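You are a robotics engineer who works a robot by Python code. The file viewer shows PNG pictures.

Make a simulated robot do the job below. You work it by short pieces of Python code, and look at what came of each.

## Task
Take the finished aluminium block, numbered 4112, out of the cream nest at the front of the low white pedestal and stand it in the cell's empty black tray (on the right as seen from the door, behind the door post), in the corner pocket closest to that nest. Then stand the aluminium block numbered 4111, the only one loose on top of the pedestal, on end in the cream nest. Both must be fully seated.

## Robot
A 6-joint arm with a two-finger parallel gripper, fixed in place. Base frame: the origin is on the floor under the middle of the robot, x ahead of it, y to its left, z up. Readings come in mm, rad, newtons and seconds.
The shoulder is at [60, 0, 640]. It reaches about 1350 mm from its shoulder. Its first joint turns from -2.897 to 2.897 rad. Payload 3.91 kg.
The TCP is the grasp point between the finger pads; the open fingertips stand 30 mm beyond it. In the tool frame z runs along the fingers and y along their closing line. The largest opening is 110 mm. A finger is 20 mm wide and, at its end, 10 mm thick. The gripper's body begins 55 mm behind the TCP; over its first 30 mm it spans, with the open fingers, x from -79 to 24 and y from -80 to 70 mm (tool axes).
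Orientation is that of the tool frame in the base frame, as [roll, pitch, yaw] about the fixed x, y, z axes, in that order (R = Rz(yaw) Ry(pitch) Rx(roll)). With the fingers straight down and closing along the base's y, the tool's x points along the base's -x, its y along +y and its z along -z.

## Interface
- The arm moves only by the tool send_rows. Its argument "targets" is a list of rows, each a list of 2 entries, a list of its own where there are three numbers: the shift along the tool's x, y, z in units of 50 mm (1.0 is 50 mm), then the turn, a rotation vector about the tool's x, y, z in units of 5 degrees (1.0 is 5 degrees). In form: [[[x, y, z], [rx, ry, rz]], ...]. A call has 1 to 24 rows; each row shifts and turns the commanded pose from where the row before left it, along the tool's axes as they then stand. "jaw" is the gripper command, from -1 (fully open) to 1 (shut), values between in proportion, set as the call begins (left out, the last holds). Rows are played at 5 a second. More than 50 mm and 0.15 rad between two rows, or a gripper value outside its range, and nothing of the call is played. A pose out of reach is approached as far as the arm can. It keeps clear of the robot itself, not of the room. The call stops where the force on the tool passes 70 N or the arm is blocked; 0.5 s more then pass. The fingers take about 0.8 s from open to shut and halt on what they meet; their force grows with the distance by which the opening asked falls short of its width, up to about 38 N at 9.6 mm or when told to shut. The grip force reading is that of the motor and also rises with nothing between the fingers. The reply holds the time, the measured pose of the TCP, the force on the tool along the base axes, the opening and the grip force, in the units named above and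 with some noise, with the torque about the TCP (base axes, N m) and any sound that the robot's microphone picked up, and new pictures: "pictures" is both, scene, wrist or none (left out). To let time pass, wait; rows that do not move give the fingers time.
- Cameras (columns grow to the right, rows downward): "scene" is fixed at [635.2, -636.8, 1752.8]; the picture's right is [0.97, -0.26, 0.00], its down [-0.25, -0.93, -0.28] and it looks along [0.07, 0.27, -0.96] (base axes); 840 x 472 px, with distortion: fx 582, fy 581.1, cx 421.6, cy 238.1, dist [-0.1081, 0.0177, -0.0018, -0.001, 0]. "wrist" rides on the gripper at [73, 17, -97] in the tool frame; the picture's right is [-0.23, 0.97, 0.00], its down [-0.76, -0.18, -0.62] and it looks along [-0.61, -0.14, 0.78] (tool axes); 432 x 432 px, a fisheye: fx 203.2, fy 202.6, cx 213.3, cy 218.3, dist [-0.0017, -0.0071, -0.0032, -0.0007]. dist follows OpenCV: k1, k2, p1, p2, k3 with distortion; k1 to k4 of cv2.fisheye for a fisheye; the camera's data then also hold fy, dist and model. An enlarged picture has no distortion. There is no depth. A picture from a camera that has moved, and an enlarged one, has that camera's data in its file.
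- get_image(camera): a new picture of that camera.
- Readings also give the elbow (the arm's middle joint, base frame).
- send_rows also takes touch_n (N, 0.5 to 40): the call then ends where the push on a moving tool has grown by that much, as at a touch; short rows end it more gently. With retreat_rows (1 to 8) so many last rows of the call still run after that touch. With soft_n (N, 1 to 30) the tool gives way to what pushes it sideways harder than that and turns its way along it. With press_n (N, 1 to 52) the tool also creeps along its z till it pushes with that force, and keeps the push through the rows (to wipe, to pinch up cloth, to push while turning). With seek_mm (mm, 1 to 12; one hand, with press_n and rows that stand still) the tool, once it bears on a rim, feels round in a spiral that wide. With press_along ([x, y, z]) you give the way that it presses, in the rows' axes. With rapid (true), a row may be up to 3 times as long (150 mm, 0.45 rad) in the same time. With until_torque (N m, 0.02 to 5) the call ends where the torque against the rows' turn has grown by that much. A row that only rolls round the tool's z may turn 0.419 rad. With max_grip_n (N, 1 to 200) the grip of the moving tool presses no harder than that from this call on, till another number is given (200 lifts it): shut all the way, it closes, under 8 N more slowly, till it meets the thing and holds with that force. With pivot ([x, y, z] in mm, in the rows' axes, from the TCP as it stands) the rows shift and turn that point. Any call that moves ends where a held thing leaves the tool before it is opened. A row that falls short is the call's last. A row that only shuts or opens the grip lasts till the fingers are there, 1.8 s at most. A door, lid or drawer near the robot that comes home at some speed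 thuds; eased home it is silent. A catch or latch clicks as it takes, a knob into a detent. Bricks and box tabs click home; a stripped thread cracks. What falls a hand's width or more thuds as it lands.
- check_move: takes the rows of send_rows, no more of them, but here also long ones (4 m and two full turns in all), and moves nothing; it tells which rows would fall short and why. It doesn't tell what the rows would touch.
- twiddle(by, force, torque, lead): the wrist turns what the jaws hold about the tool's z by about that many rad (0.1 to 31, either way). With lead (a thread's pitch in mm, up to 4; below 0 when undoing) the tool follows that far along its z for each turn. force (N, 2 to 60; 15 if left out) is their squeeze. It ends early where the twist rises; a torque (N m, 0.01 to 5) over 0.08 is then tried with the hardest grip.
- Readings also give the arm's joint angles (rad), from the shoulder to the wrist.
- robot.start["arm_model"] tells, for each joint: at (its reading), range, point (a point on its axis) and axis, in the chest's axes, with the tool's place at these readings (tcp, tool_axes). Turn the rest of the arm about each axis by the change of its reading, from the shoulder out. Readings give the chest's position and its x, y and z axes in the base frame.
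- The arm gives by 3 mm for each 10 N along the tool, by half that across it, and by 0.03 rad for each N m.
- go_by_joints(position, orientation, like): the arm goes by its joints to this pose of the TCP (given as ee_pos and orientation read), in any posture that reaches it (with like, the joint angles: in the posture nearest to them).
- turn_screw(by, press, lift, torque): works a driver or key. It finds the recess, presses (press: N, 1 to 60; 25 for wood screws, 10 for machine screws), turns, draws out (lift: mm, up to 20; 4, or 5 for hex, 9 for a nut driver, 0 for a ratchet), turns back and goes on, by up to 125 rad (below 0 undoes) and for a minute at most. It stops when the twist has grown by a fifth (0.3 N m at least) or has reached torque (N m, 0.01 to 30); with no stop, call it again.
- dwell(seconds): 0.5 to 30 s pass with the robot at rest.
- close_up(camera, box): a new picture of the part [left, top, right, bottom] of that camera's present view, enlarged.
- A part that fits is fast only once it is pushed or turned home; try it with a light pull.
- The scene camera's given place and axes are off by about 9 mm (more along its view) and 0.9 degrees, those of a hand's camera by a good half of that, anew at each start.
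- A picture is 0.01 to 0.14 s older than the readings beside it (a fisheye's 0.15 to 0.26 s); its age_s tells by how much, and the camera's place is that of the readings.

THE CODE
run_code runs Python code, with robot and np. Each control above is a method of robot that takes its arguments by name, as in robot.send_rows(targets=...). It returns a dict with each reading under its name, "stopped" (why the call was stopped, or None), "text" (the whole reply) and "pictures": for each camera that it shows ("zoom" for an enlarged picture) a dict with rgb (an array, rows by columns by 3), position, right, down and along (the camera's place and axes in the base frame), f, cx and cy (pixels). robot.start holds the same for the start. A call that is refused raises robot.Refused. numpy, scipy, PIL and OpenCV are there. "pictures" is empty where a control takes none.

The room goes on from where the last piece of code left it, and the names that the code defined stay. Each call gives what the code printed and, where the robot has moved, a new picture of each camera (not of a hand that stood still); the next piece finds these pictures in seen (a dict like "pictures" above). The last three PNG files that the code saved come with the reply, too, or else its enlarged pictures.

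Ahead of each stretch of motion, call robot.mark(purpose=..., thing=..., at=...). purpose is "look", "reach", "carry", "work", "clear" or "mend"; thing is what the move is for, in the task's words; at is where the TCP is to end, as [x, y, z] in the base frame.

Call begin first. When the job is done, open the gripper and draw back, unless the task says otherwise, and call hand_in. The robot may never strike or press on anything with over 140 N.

Request:
begin()

```text
The code runs in /workdir/runs/start0.
time: 0.0
ee_pos: [400.3, -379.6, 1157.9]
orientation: [-3.142, -0.001, -3.141]
force: [0.1, -0.1, -0.2]
ft_torque: [-0.06, 0.02, 0.01]
grip_width: 110.1
grip_force: 0.1
joint angles: [0.841, -0.122, 0.0, 1.538, 0.002, 1.724, -0.841]
elbow: [43.3, 20.5, 1234.1]
chest position: [61.8, -0.3, 638.7]
chest axes: [[1.0, -0.0002, -0.0019], [0.0002, 1.0, 0.0011], [0.0019, -0.0011, 1.0]]
at 0 s; pictures: scene, wrist
```

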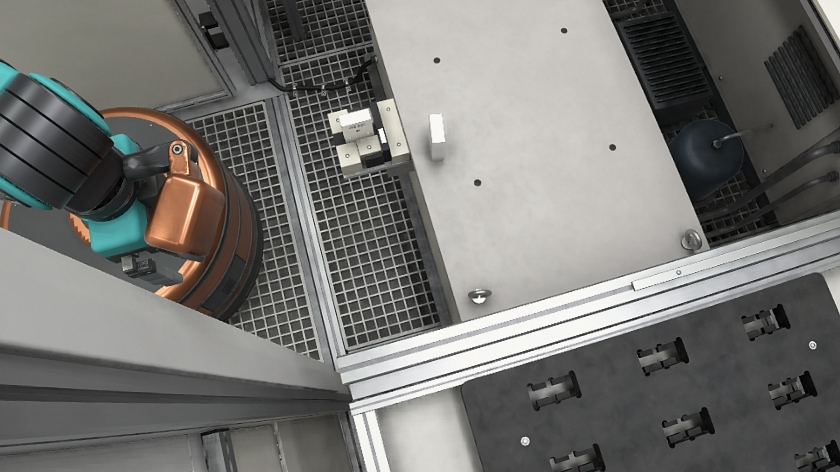

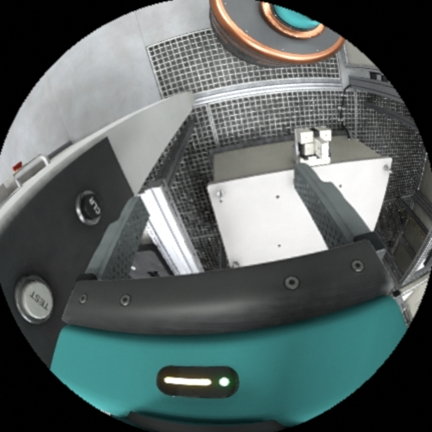

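```python
import pprint
s=robot.start
for k,v in s.items():
    if k!='pictures': print(k, v)
for c,p in s['pictures'].items():
    print(c,{k:v for k,v in p.items() if k!='rgb'})
z=robot.close_up(camera='scene',box=[315,85,465,185])
print(z['text'])
print({k:v for k,v in z['pictures']['zoom'].items() if k!='rgb'}, z['pictures']['zoom']['rgb'].shape)
z2=robot.close_up(camera='scene',box=[440,280,840,472])
z3=robot.close_up(camera='wrist',box=[270,100,360,190])
```

```text
stopped None
text time: 0.0
ee_pos: [400.3, -379.6, 1157.9]
orientation: [-3.142, -0.001, -3.141]
force: [0.1, -0.1, -0.2]
ft_torque: [-0.06, 0.02, 0.01]
grip_width: 110.1
grip_force: 0.1
joint angles: [0.841, -0.122, 0.0, 1.538, 0.002, 1.724, -0.841]
elbow: [43.3, 20.5, 1234.1]
chest position: [61.8, -0.3, 638.7]
chest axes: [[1.0, -0.0002, -0.0019], [0.0002, 1.0, 0.0011], [0.0019, -0.0011, 1.0]]
time 0.0
ee_pos [400.3, -379.6, 1157.9]
orientation [-3.142, -0.001, -3.141]
force [0.1, -0.1, -0.2]
ft_torque [-0.06, 0.02, 0.01]
grip_width 110.1
grip_force 0.1
joint angles [0.841, -0.122, 0.0, 1.538, 0.002, 1.724, -0.841]
elbow [43.3, 20.5, 1234.1]
chest position [61.8, -0.3, 638.7]
chest axes [[1.0, -0.0002, -0.0019], [0.0002, 1.0, 0.0011], [0.0019, -0.0011, 1.0]]
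arm_model {'at': [0.84142, -0.1213, 0.0, 1.53729, 0.0014, 1.72421, -0.84073], 'range': [[-2.86234, 2.86234], [-1.46608, 2.05949], [0.0, 0.0], [0.03491, 2.56563], [-2.86234, 2.86234], [-2.00713, 2.00713], [-3.00197, 3.00197]], 'point': [[-0.9, 0.5, -149.4], [-1.2, 0.7, 0.6], [-15.9, 16.9, 177.1], [-19.6, 20.6, 594.6], [90.8, -103.0, 667.7], [335.7, -377.0, 725.8], [336.0, -377.1, 655.8]], 'axis': [[0.0019, -0.0011, -1.0], [0.7456, 0.6664, 0.0007], [0.0, 0.0, 0.0], [0.7456, 0.6664, 0.0007], [0.6581, -0.7365, 0.1563], [0.7455, 0.6665, 0.002], [0.0038, -0.0013, -1.0]], 'slides': [False, False, False, False, False, False, False], 'tcp': [336.5, -377.3, 520.8], 'tool_axes': [[-1.0, 0.0005, -0.0039], [0.0005, 1.0, -0.0013], [0.0038, -0.0013, -1.0]]}
scene {'position': array([ 635.2, -636.8, 1752.8]), 'right': array([ 0.9658, -0.2592,  0.    ]), 'down': array([-0.2489, -0.9272, -0.28  ]), 'along': array([ 0.0726,  0.2705, -0.96  ]), 'f': 582.0, 'cx': 421.6, 'cy': 238.1, 'fy': 581.1, 'dist': array([-0.1081,  0.0177, -0.0018, -0.001 ,  0.    ]), 'model': 'radial', 'age_s': 0.105}
wrist {'position': array([ 327. , -363.8, 1254.7]), 'right': array([2.272e-01, 9.739e-01, 3.000e-04]), 'down': array([ 0.7618, -0.1779,  0.6229]), 'along': array([ 0.6066, -0.1412, -0.7823]), 'f': 203.2, 'cx': 213.3, 'cy': 218.3, 'fy': 202.6, 'dist': array([-0.0017, -0.0071, -0.0032, -0.0007]), 'model': 'fisheye', 'age_s': 0.241}
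4.67 times; it has an f, cx and cy of its own
{'position': array([ 635.2, -636.8, 1752.8]), 'right': array([ 0.9658, -0.2592,  0.    ]), 'down': array([-0.2489, -0.9272, -0.28  ]), 'along': array([ 0.0726,  0.2705, -0.96  ]), 'f': 2718.5, 'cx': 569.1, 'cy': 723.0, 'age_s': 0.105} (475, 840, 3)
at 0 s; pictures: 002_zoom.png, 003_zoom.png, 004_zoom.png
```

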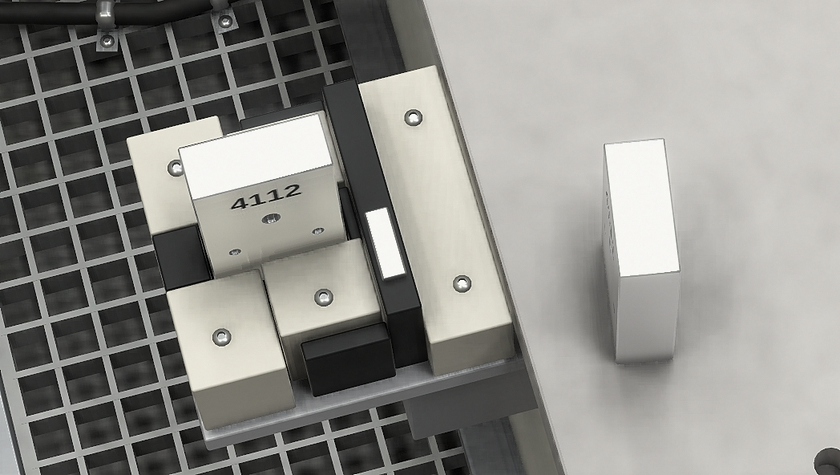

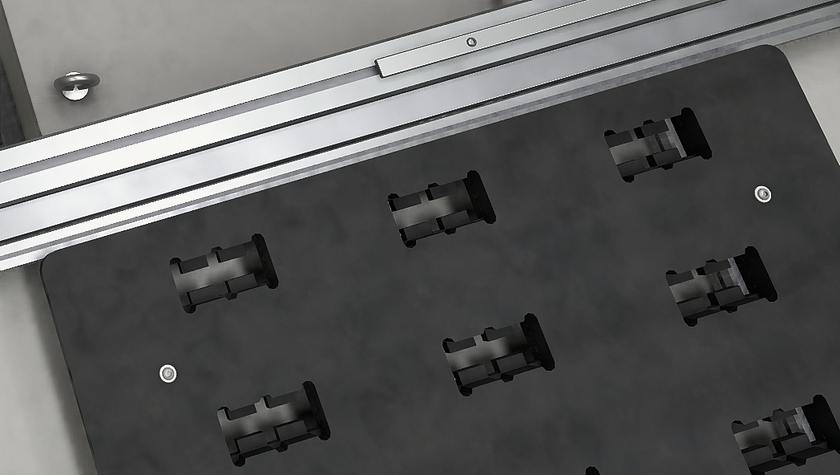

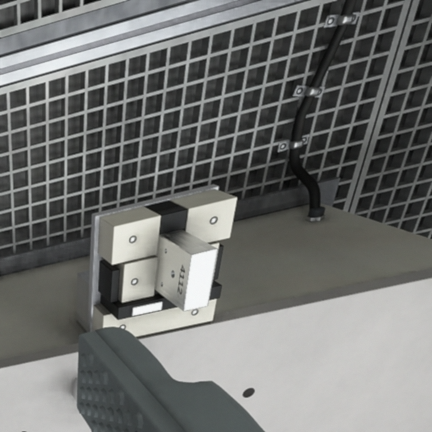

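```python
import cv2, pickle
from PIL import Image
from scipy.spatial.transform import Rotation as Rot
def ray(p,u,v):
    m=p.get('model')
    if m=='fisheye':
        K=np.array([[p['f'],0,p['cx']],[0,p['fy'],p['cy']],[0,0,1.]])
        xy=cv2.fisheye.undistortPoints(np.array([[[u,v]]],float),K,np.array(p['dist'],float))[0,0]
    elif m=='radial':
        K=np.array([[p['f'],0,p['cx']],[0,p['fy'],p['cy']],[0,0,1.]])
        xy=cv2.undistortPointsIter(np.array([[[u,v]]],float),K,np.array(p['dist'],float),None,None,(3,50,1e-9))[0,0]
    else:
        xy=np.array([(u-p['cx'])/p['f'],(v-p['cy'])/p.get('fy',p['f'])])
    d=xy[0]*np.array(p['right'])+xy[1]*np.array(p['down'])+np.array(p['along'])
    return np.array(p['position'],float),d/np.linalg.norm(d)
def proj(p,X):
    X=np.atleast_2d(np.array(X,float))-np.array(p['position'])
    C=np.stack([X@np.array(p['right']),X@np.array(p['down']),X@np.array(p['along'])],1)
    m=p.get('model')
    K=np.array([[p['f'],0,p['cx']],[0,p.get('fy',p['f']),p['cy']],[0,0,1.]])
    if m=='fisheye':
        return cv2.fisheye.projectPoints(C[None],np.zeros(3),np.zeros(3),K,np.array(p['dist'],float))[0][0]
    d=np.array(p['dist'],float) if m=='radial' else np.zeros(5)
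    return cv2.projectPoints(C,np.zeros(3),np.zeros(3),K,d)[0][:,0]
def onz(p,u,v,z):
    o,d=ray(p,u,v); return o+d*(z-o[2])/d[2]
def tri(*rays):
    A=np.zeros((3,3));b=np.zeros(3)
    for o,d in rays:
        M=np.eye(3)-np.outer(d,d);A+=M;b+=M@o
    X=np.linalg.solve(A,b)
    return X,[round(float(np.linalg.norm((np.eye(3)-np.outer(d,d))@(X-o))),2) for o,d in rays]
np.set_printoptions(precision=2,suppress=True,linewidth=150)
S0=robot.start['pictures']['scene'];W0=robot.start['pictures']['wrist']
ZN=z['pictures']['zoom'];ZT=z2['pictures']['zoom'];ZW=z3['pictures']['zoom']
print({k:v for k,v in ZW.items() if k!='rgb'})
# nest screws and block top
for nm,a,b in [('screw near-left',(222,337),(133,239.5)),('screw mid',(324,297),(134.5,282)),('screw far-left',(176,168),(213.5,220)),('screw far-right',(413.5,117.5),(195,312)),('screw nr',(462.5,284),(123,328)),
   ('top A',(179,149),(216,250)),('top B',(324,112),(207,305)),('top C',(333,164),(184,310)),('top D',(190,200),(193,254))]:
    print(nm,tri(ray(ZN,*a),ray(ZW,*b)))
za=robot.close_up(camera='scene',box=[325,95,415,180])['pictures']['zoom']
zb=robot.close_up(camera='scene',box=[505,355,605,425])['pictures']['zoom']
zc=robot.close_up(camera='wrist',box=[110,150,260,300])['pictures']['zoom']
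```

```text
{'position': array([ 327. , -363.8, 1254.7]), 'right': array([0.23, 0.97, 0.  ]), 'down': array([ 0.76, -0.18,  0.62]), 'along': array([ 0.61, -0.14, -0.78]), 'f': 560.9, 'cx': -161.9, 'cy': 496.6, 'age_s': 0.241}
screw near-left (array([613.22, -19.37, 444.71]), [1.14, 1.14])
screw mid (array([669.86, -14.78, 451.78]), [1.5, 1.5])
screw far-left (array([611.69,  81.94, 445.56]), [1.12, 1.12])
screw far-right (array([741.77,  82.48, 437.27]), [1.37, 1.37])
screw nr (array([742.69, -19.66, 438.15]), [1.26, 1.26])
top A (array([617.05,  42.52, 534.31]), [1.44, 1.44])
top B (array([692.02,  49.94, 523.  ]), [1.58, 1.58])
top C (array([689.28,  18.02, 528.68]), [1.12, 1.12])
top D (array([616.08,  15.74, 532.7 ]), [0.48, 0.48])
at 0 s; pictures: 005_zoom.png, 006_zoom.png, 007_zoom.png
```

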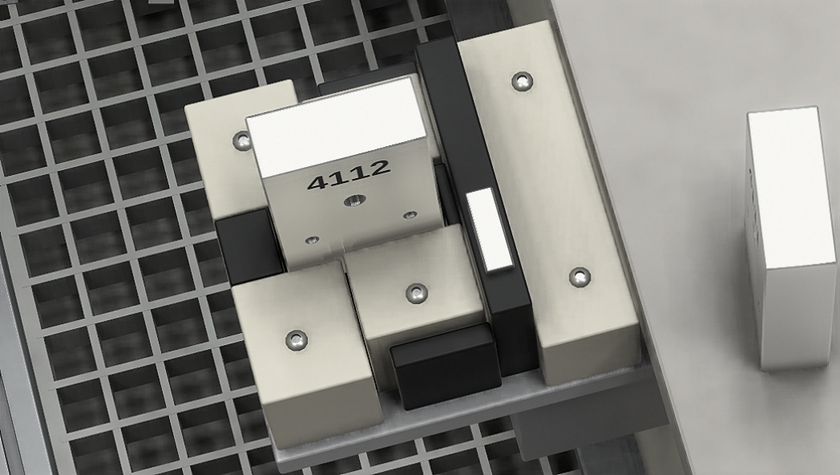

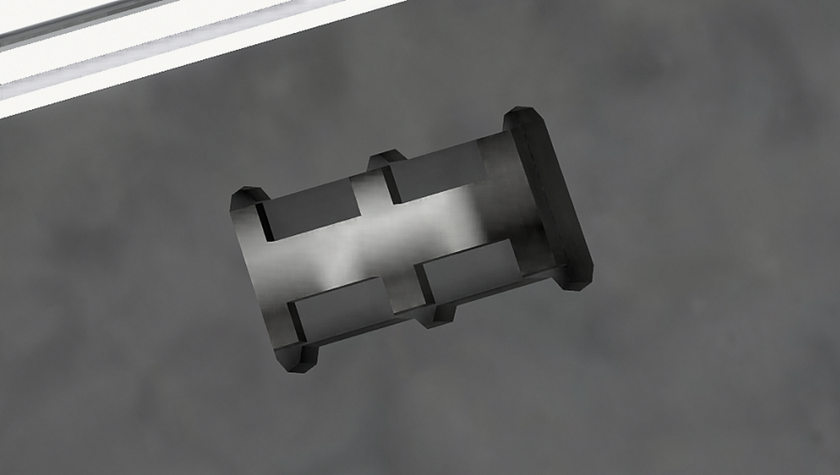

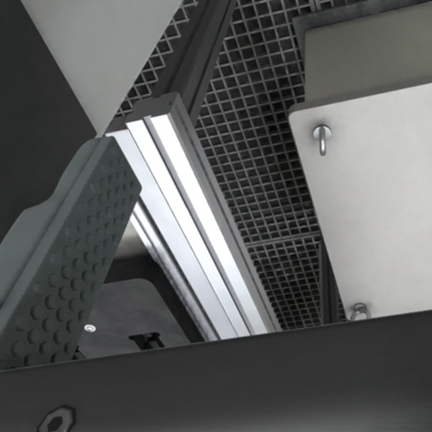

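```python
print('tray screw',tri(ray(ZT,168,373.5),ray(zc,90,328)))
print('eyebolt',tri(ray(ZT,76,88),ray(zc,322,135)))
print('eyebolt2',tri(ray(S0,691,241),ray(zc,359,311)))
print('ped hole',tri(ray(S0,477.5,183),ray(W0,279,197)))
print('ped hole2',tri(ray(S0,612.5,147.5),ray(W0,277,245)))
print('ped hole3',tri(ray(S0,437,60.5),ray(ZW,248,392.5)))
z4=robot.close_up(camera='scene',box=[280,290,480,472])['pictures']['zoom']
z5=robot.close_up(camera='scene',box=[400,95,480,175])['pictures']['zoom']
z6=robot.close_up(camera='wrist',box=[125,245,175,295])['pictures']['zoom']
```

```text
tray screw (array([ 764.12, -727.91,  878.76]), [3.71, 3.71])
eyebolt (array([ 823.24, -440.64,  448.43]), [2.46, 2.46])
eyebolt2 (array([1346.84, -451.17,  454.65]), [6.96, 6.96])
ped hole (array([ 901.49, -166.94,  439.73]), [0.55, 0.55])
ped hole2 (array([1251.84, -174.89,  440.71]), [11.39, 11.39])
ped hole3 (array([897.58, 183.64, 444.16]), [2.08, 2.08])
at 0 s; pictures: 008_zoom.png, 009_zoom.png, 010_zoom.png
```

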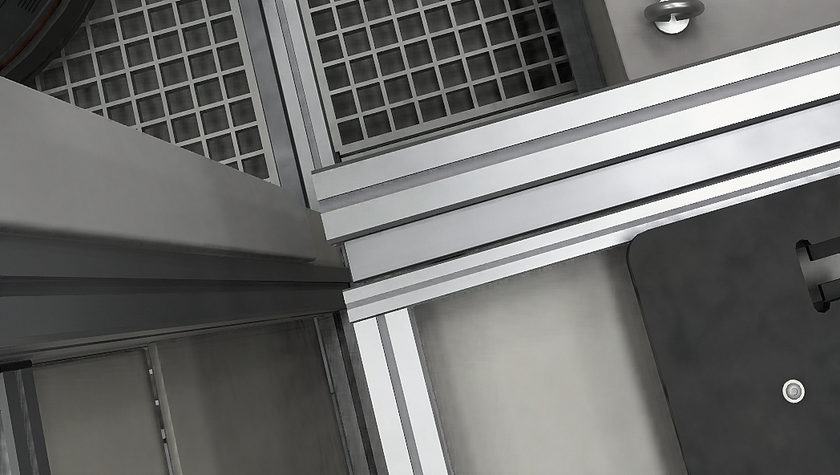

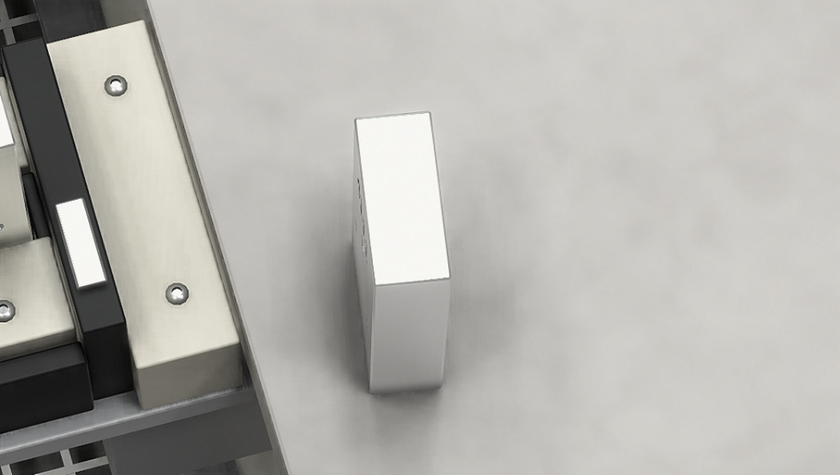

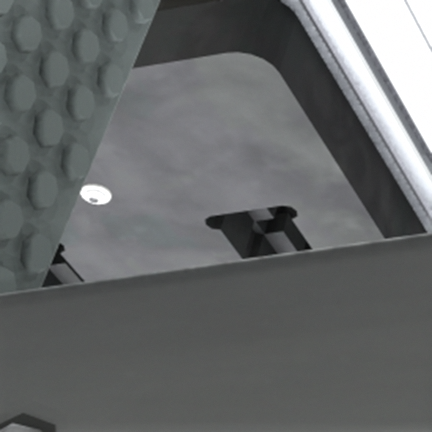

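```python
Image.fromarray(W0['rgb']).resize((1296,1296),Image.LANCZOS).save('w0big.png')
Image.fromarray(S0['rgb']).resize((1680,944),Image.LANCZOS).save('s0big.png')
z7=robot.close_up(camera='scene',box=[0,40,360,330])['pictures']['zoom']
Image.fromarray(z7['rgb']).save('z7.png')
```

```text
at 0 s; pictures: w0big.png, s0big.png, z7.png
```

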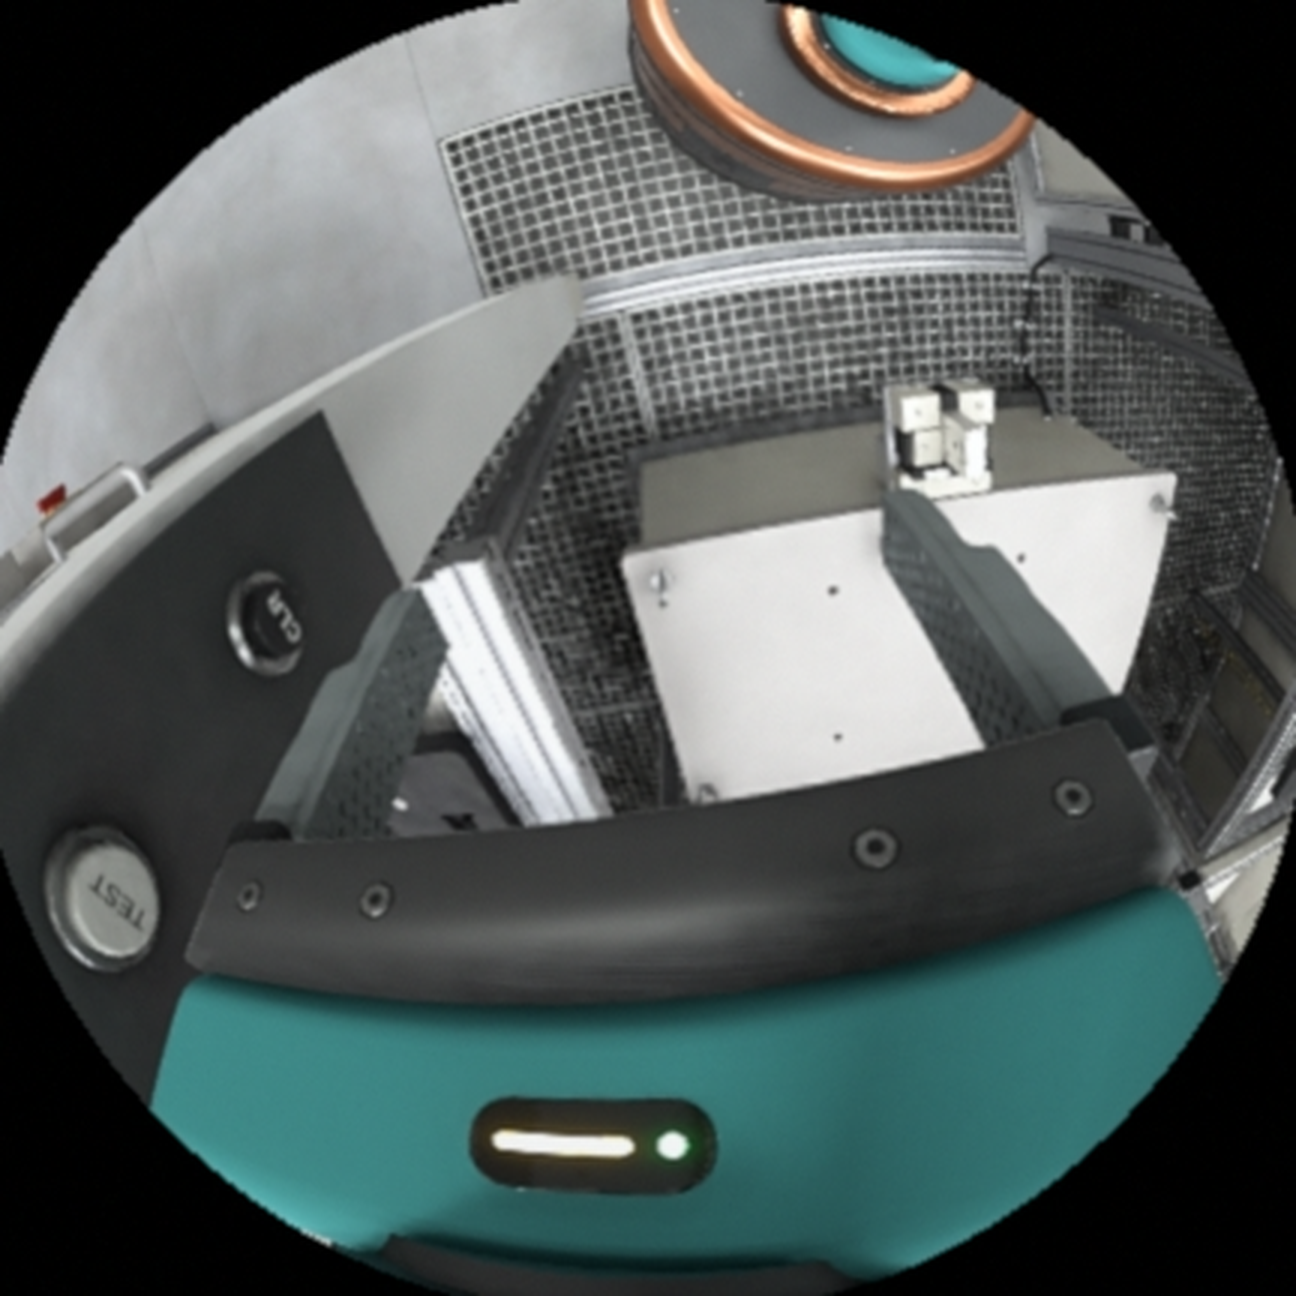

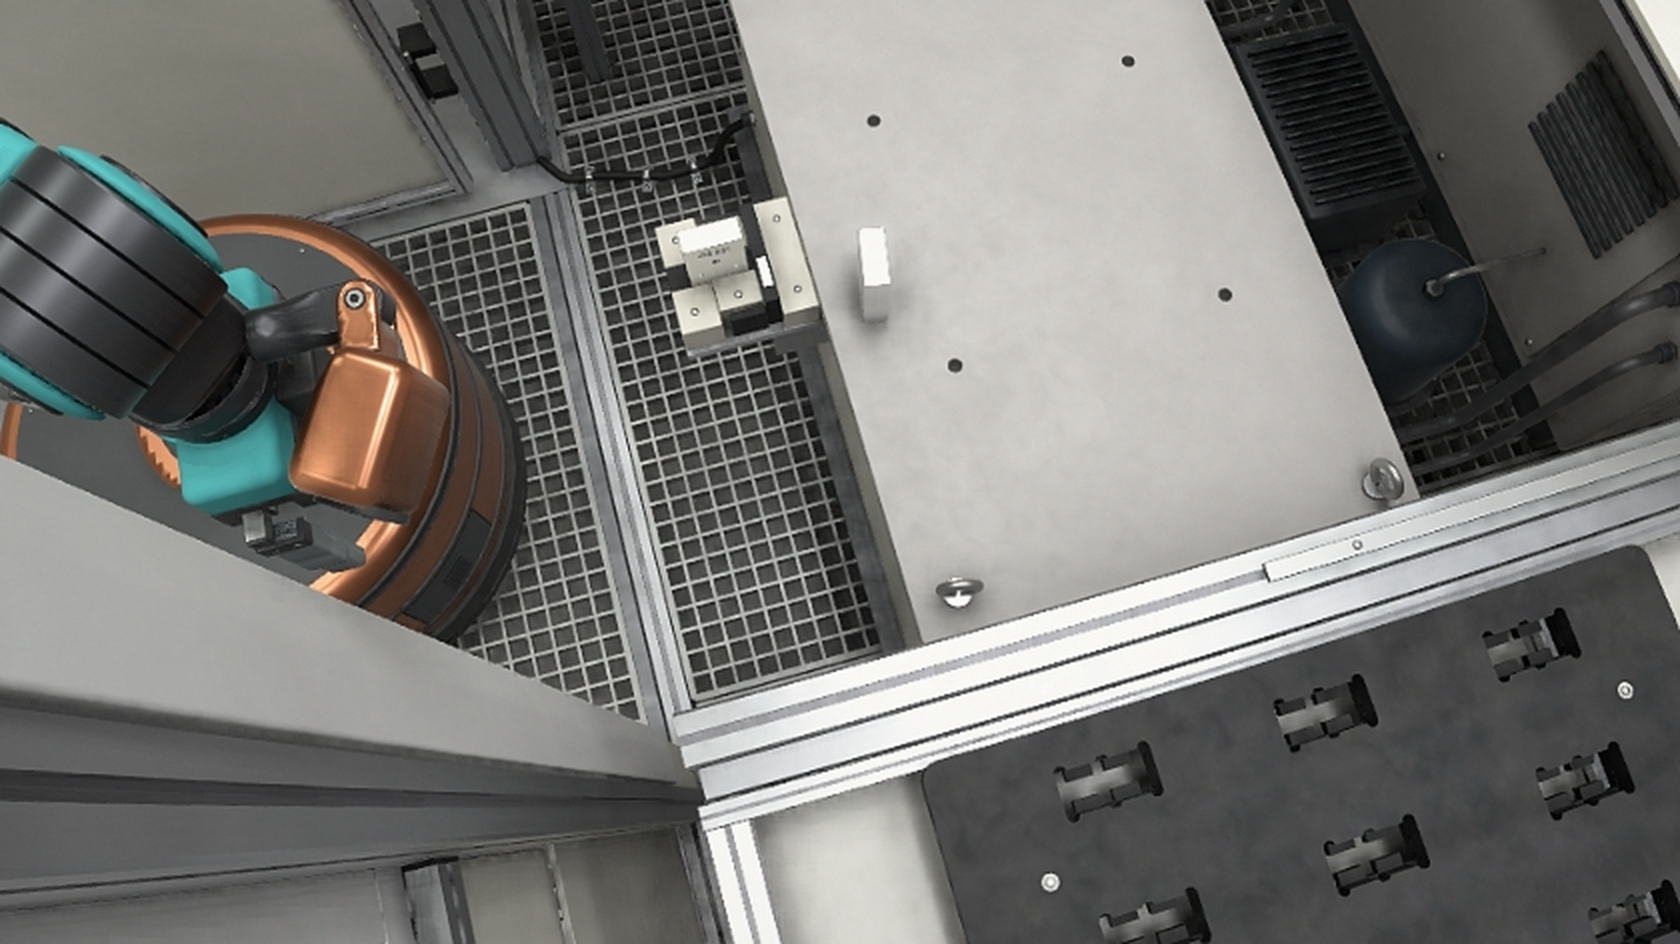

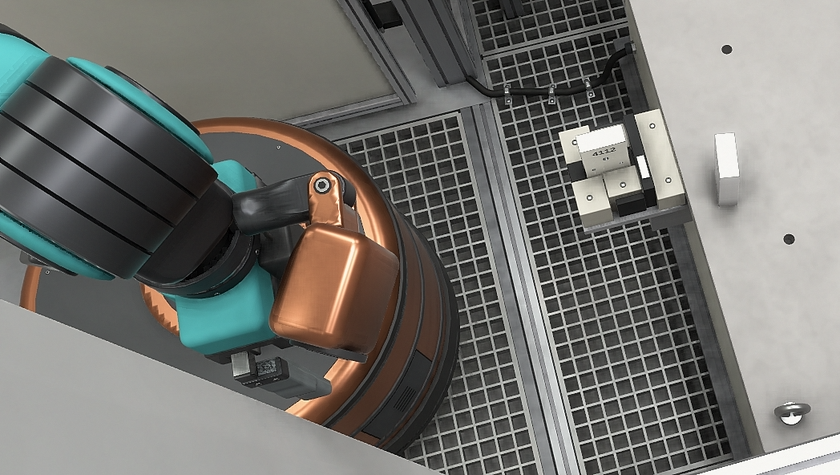

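```python
def az(p,u,v):
    o,d=ray(p,u,v); d=d[:2]/np.linalg.norm(d[:2]); return o[:2],d
for uv in [(0,228),(100,272),(200,315),(300,353)]:
    print('scene',az(S0,*uv))
for uv in [(575/3,325/3),(480/3,470/3),(415/3,575/3)]:
    print('wrist',az(W0,*uv))
o1,d1=az(S0,100,272);o2,d2=az(W0,480/3,470/3)
t=np.linalg.solve(np.stack([d1,-d2],1),o2-o1);print('post corner',o1+t[0]*d1)
print('post foot',onz(W0,580/3,315/3,0),onz(W0,575/3,280/3,0),onz(W0,540/3,275/3,0))
print('rail corner',tri(ray(z4,313,172),ray(zc,178,92)), tri(ray(z4,313,172),ray(zc,168,113)))
print('tray corner',tri(ray(ZT,48,258),ray(z6,262,58)))
print('tray screw',tri(ray(ZT,168,373.5),ray(z6,96,194)))
print('pocket ears',tri(ray(zb,246,187),ray(z6,297,213)),tri(ray(zb,297,372),ray(z6,205,222)))
for zz in [870,880,890]:
    print(zz,[onz(zb,*q,zz) for q in [(246,187),(297,372),(520,107),(578,291)]])
for zz in [530,540]:
    print(zz,[onz(z5,*q,zz) for q in [(356,119),(430,112),(450,278),(375,285)]])
print([onz(z5,*q,440) for q in [(370,392),(442,386)]])
for zz in [525,530,535]:
    print(zz,[onz(za,*q,zz) for q in [(247,118),(415,75),(427,136),(261,177)]])
```

```text
scene (array([ 635.2, -636.8]), array([-0.81,  0.59]))
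scene (array([ 635.2, -636.8]), array([-0.81,  0.59]))
scene (array([ 635.2, -636.8]), array([-0.81,  0.59]))
scene (array([ 635.2, -636.8]), array([-0.79,  0.61]))
wrist (array([ 327. , -363.8]), array([ 0.62, -0.79]))
wrist (array([ 327. , -363.8]), array([ 0.64, -0.76]))
wrist (array([ 327. , -363.8]), array([ 0.64, -0.77]))
post corner [ 430.75 -486.98]
post foot [ 436.02 -510.1     0.  ] [ 362.26 -501.      0.  ] [ 332.68 -564.31    0.  ]
rail corner (array([ 521.87, -531.21,  810.85]), [3.1, 3.1]) (array([ 525.57, -535.29,  844.22]), [3.45, 3.45])
tray corner (array([ 702.34, -625.75,  876.82]), [3.44, 3.44])
tray screw (array([ 764.12, -727.99,  878.48]), [3.77, 3.77])
pocket ears (array([ 794.61, -650.23,  879.25]), [3.38, 3.38]) (array([ 792.96, -691.78,  878.35]), [3.85, 3.85])
870 [array([ 798.35, -647.62,  870.  ]), array([ 796.91, -689.27,  870.  ]), array([ 864.92, -646.95,  870.  ]), array([ 864.19, -689.06,  870.  ])]
880 [array([ 796.5 , -647.49,  880.  ]), array([ 795.08, -688.67,  880.  ]), array([ 862.31, -646.84,  880.  ]), array([ 861.6 , -688.46,  880.  ])]
890 [array([ 794.65, -647.37,  890.  ]), array([ 793.24, -688.08,  890.  ]), array([ 859.71, -646.72,  890.  ]), array([ 859.  , -687.87,  890.  ])]
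530 [array([823.04,  -5.99, 530.  ]), array([852.36, -10.65, 530.  ]), array([840.48, -82.5 , 530.  ]), array([811.23, -77.76, 530.  ])]
540 [array([821.51, -11.15, 540.  ]), array([850.58, -15.77, 540.  ]), array([838.8 , -87.03, 540.  ]), array([809.79, -82.33, 540.  ])]
[array([809.25, -83.21, 440.  ]), array([839.01, -88.39, 440.  ])]
525 [array([617.19,  49.55, 525.  ]), array([691.03,  50.85, 525.  ]), array([689.17,  21.44, 525.  ]), array([616.8 ,  20.96, 525.  ])]
530 [array([617.27,  46.75, 530.  ]), array([690.8 ,  48.05, 530.  ]), array([688.95,  18.76, 530.  ]), array([616.88,  18.28, 530.  ])]
535 [array([617.34,  43.96, 535.  ]), array([690.57,  45.25, 535.  ]), array([688.73,  16.08, 535.  ]), array([616.95,  15.6 , 535.  ])]
at 0 s; pictures: none, as the robot has not moved
```

```python
from scipy.interpolate import CubicSpline, PchipInterpolator
def Rof(o): return Rot.from_euler('xyz',o).as_matrix()
def Rdown(yaw_deg): return Rot.from_euler('z',yaw_deg,degrees=True).as_matrix()@np.diag([-1.,1,-1])
class St: pass
st=St(); st.p=np.array(robot.start['ee_pos'],float); st.R=Rof(robot.start['orientation']); st.last=robot.start
LOG=[robot.start]
def poses_to_rows(ps,Rs,p0,R0):
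    rows=[];p=p0;R=R0
    for q,Q in zip(ps,Rs):
        rows.append([(R.T@(q-p)/50).tolist(),(Rot.from_matrix(R.T@Q).as_rotvec()/np.radians(5)).tolist()]);p=q;R=Q
    return rows
def bez(P,t):
    P=[np.array(x,float) for x in P]
    while len(P)>1: P=[a+(b-a)*t for a,b in zip(P[:-1],P[1:])]
    return P[0]
def plan(ctrl,R1=None,vmax=46,n=None,rot_span=(0,1),ramp=0.25,p0=None,R0=None):
    p0=st.p if p0 is None else p0; R0=st.R if R0 is None else R0
    R1=R0 if R1 is None else R1
    tt=np.linspace(0,1,600);C=np.array([bez([p0]+list(ctrl),t) for t in tt])
    L=np.r_[0,np.cumsum(np.linalg.norm(np.diff(C,axis=0),axis=1))]
    rv=Rot.from_matrix(R0.T@R1).as_rotvec()
    for N in ([n] if n else range(2,80)):
        u=(np.arange(N)+.5)/N; w=np.minimum(1,np.minimum(u,1-u)/ramp); w=np.sin(w*np.pi/2); s=np.cumsum(w)/w.sum()
        ps=[np.array([np.interp(x*L[-1],L,C[:,k]) for k in range(3)]) for x in s]
        f=np.clip((s-rot_span[0])/(rot_span[1]-rot_span[0]),0,1)
        Rs=[R0@Rot.from_rotvec(rv*x).as_matrix() for x in f]
        if n or (w.max()/w.sum()*L[-1]<=vmax and np.diff(np.r_[0,f]).max()*np.linalg.norm(rv)<0.14): break
    return ps,Rs
def show(r):
    print({k:r[k] for k in ['time','ee_pos','orientation','force','ft_torque','grip_width','grip_force','joint angles','stopped'] if k in r})
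def run(ps,Rs,**kw):
    rows=poses_to_rows(ps,Rs,st.p,st.R)
    for i in range(0,len(rows),24):
        k=dict(kw)
        if i+24<len(rows): k.pop('pictures',None)
        r=robot.send_rows(targets=rows[i:i+24],**k); LOG.append(r); st.last=r
        if r['stopped']:
            st.p=np.array(r['ee_pos'],float); print('STOPPED',r['text']); return r
    st.p=np.array(ps[-1]);st.R=Rs[-1]; show(r); return r
def jaw_for(w): return 1-2*w/110.
ps,Rs=plan([(470,-200,1100),(640,20,900),(645,30,680)],Rdown(0))
print(len(ps)); print(np.array(ps))
print(robot.check_move(targets=poses_to_rows(ps,Rs,st.p,st.R))['text'])
robot.mark(purpose='reach',thing='aluminium block 4112',at=[645,30,680])
r=run(ps,Rs,jaw=jaw_for(76))
V={}
def snap(name,boxes=()):
    r=robot.get_image(camera='wrist'); V[name]={'full':r['pictures']['wrist'],'r':st.last,'z':[]}
    for b in boxes: V[name]['z'].append(robot.close_up(camera='wrist',box=b)['pictures']['zoom'])
    return V[name]
v=snap('h1'); print({k:x for k,x in v['full'].items() if k!='rgb'})
print(proj(v['full'],[(653,32,530),(613,-19,445),(742,82,440),(830,-45,540)]))
```

```text
19
[[ 402.93 -372.92 1155.69]
 [ 410.83 -353.89 1148.75]
 [ 423.69 -325.31 1136.64]
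 [ 440.51 -291.05 1119.55]
 [ 459.45 -255.28 1098.75]
 [ 478.83 -220.89 1075.81]
 [ 498.35 -187.93 1050.94]
 [ 517.79 -156.43 1024.2 ]
 [ 536.96 -126.42  995.61]
 [ 555.65  -98.02  965.13]
 [ 573.62  -71.39  932.68]
 [ 590.6   -46.78  898.17]
 [ 606.23  -24.53  861.49]
 [ 620.07   -5.12  822.56]
 [ 631.51   10.79  781.5 ]
 [ 639.36   21.71  741.93]
 [ 643.39   27.46  709.09]
 [ 644.77   29.58  687.5 ]
 [ 645.     30.    680.  ]]
every row is in reach
{'time': 5.0, 'ee_pos': [645.0, 30.4, 679.1], 'orientation': [-3.142, -0.001, -3.141], 'force': [-0.2, -0.2, -0.2], 'ft_torque': [0.0, -0.01, 0.0], 'grip_width': 76.1, 'grip_force': 0.1, 'joint angles': [-0.052, 0.168, 0.0, 2.131, 0.002, 0.84, 0.052], 'stopped': None}
{'position': array([573.1,  46.7, 775.7]), 'right': array([0.23, 0.97, 0.  ]), 'down': array([ 0.76, -0.18,  0.62]), 'along': array([ 0.61, -0.14, -0.78]), 'f': 203.2, 'cx': 213.3, 'cy': 218.3, 'fy': 202.6, 'dist': array([-0.  , -0.01, -0.  , -0.  ]), 'model': 'fisheye', 'age_s': 0.241}
[[216.16 146.93]
 [178.67 115.98]
 [252.83 171.26]
 [195.5  255.39]]
at 5 s; pictures: scene, wrist
```

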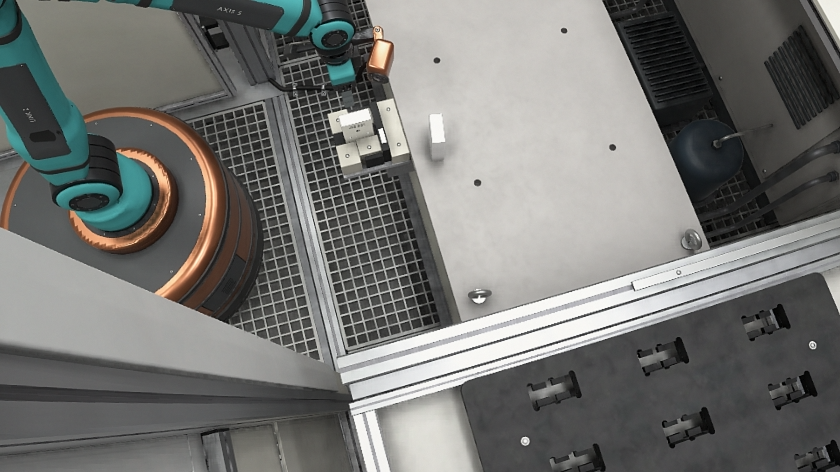

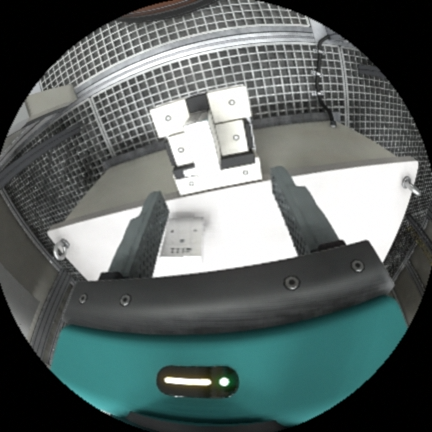

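```python
v=snap('h1',[[145,80,265,200],[175,105,235,175],[150,205,220,275]])
for q in v['z']: print({k:x for k,x in q.items() if k!='rgb'})
for i,q in enumerate(v['z']): Image.fromarray(q['rgb']).resize((1296,1296),Image.BICUBIC).save(f'a{i}.png')
```

```text
{'position': array([573.1,  46.7, 775.7]), 'right': array([0.23, 0.97, 0.  ]), 'down': array([ 0.76, -0.18,  0.62]), 'along': array([ 0.61, -0.14, -0.78]), 'f': 562.3, 'cx': 246.7, 'cy': 482.9, 'age_s': 0.241}
{'position': array([573.1,  46.7, 775.7]), 'right': array([0.23, 0.97, 0.  ]), 'down': array([ 0.76, -0.18,  0.62]), 'along': array([ 0.61, -0.14, -0.78]), 'f': 1032.4, 'cx': 264.4, 'cy': 655.9, 'age_s': 0.241}
{'position': array([573.1,  46.7, 775.7]), 'right': array([0.23, 0.97, 0.  ]), 'down': array([ 0.76, -0.18,  0.62]), 'along': array([ 0.61, -0.14, -0.78]), 'f': 1182.0, 'cx': 391.7, 'cy': 80.2, 'age_s': 0.241}
at 5 s; pictures: a0.png, a1.png, a2.png
```

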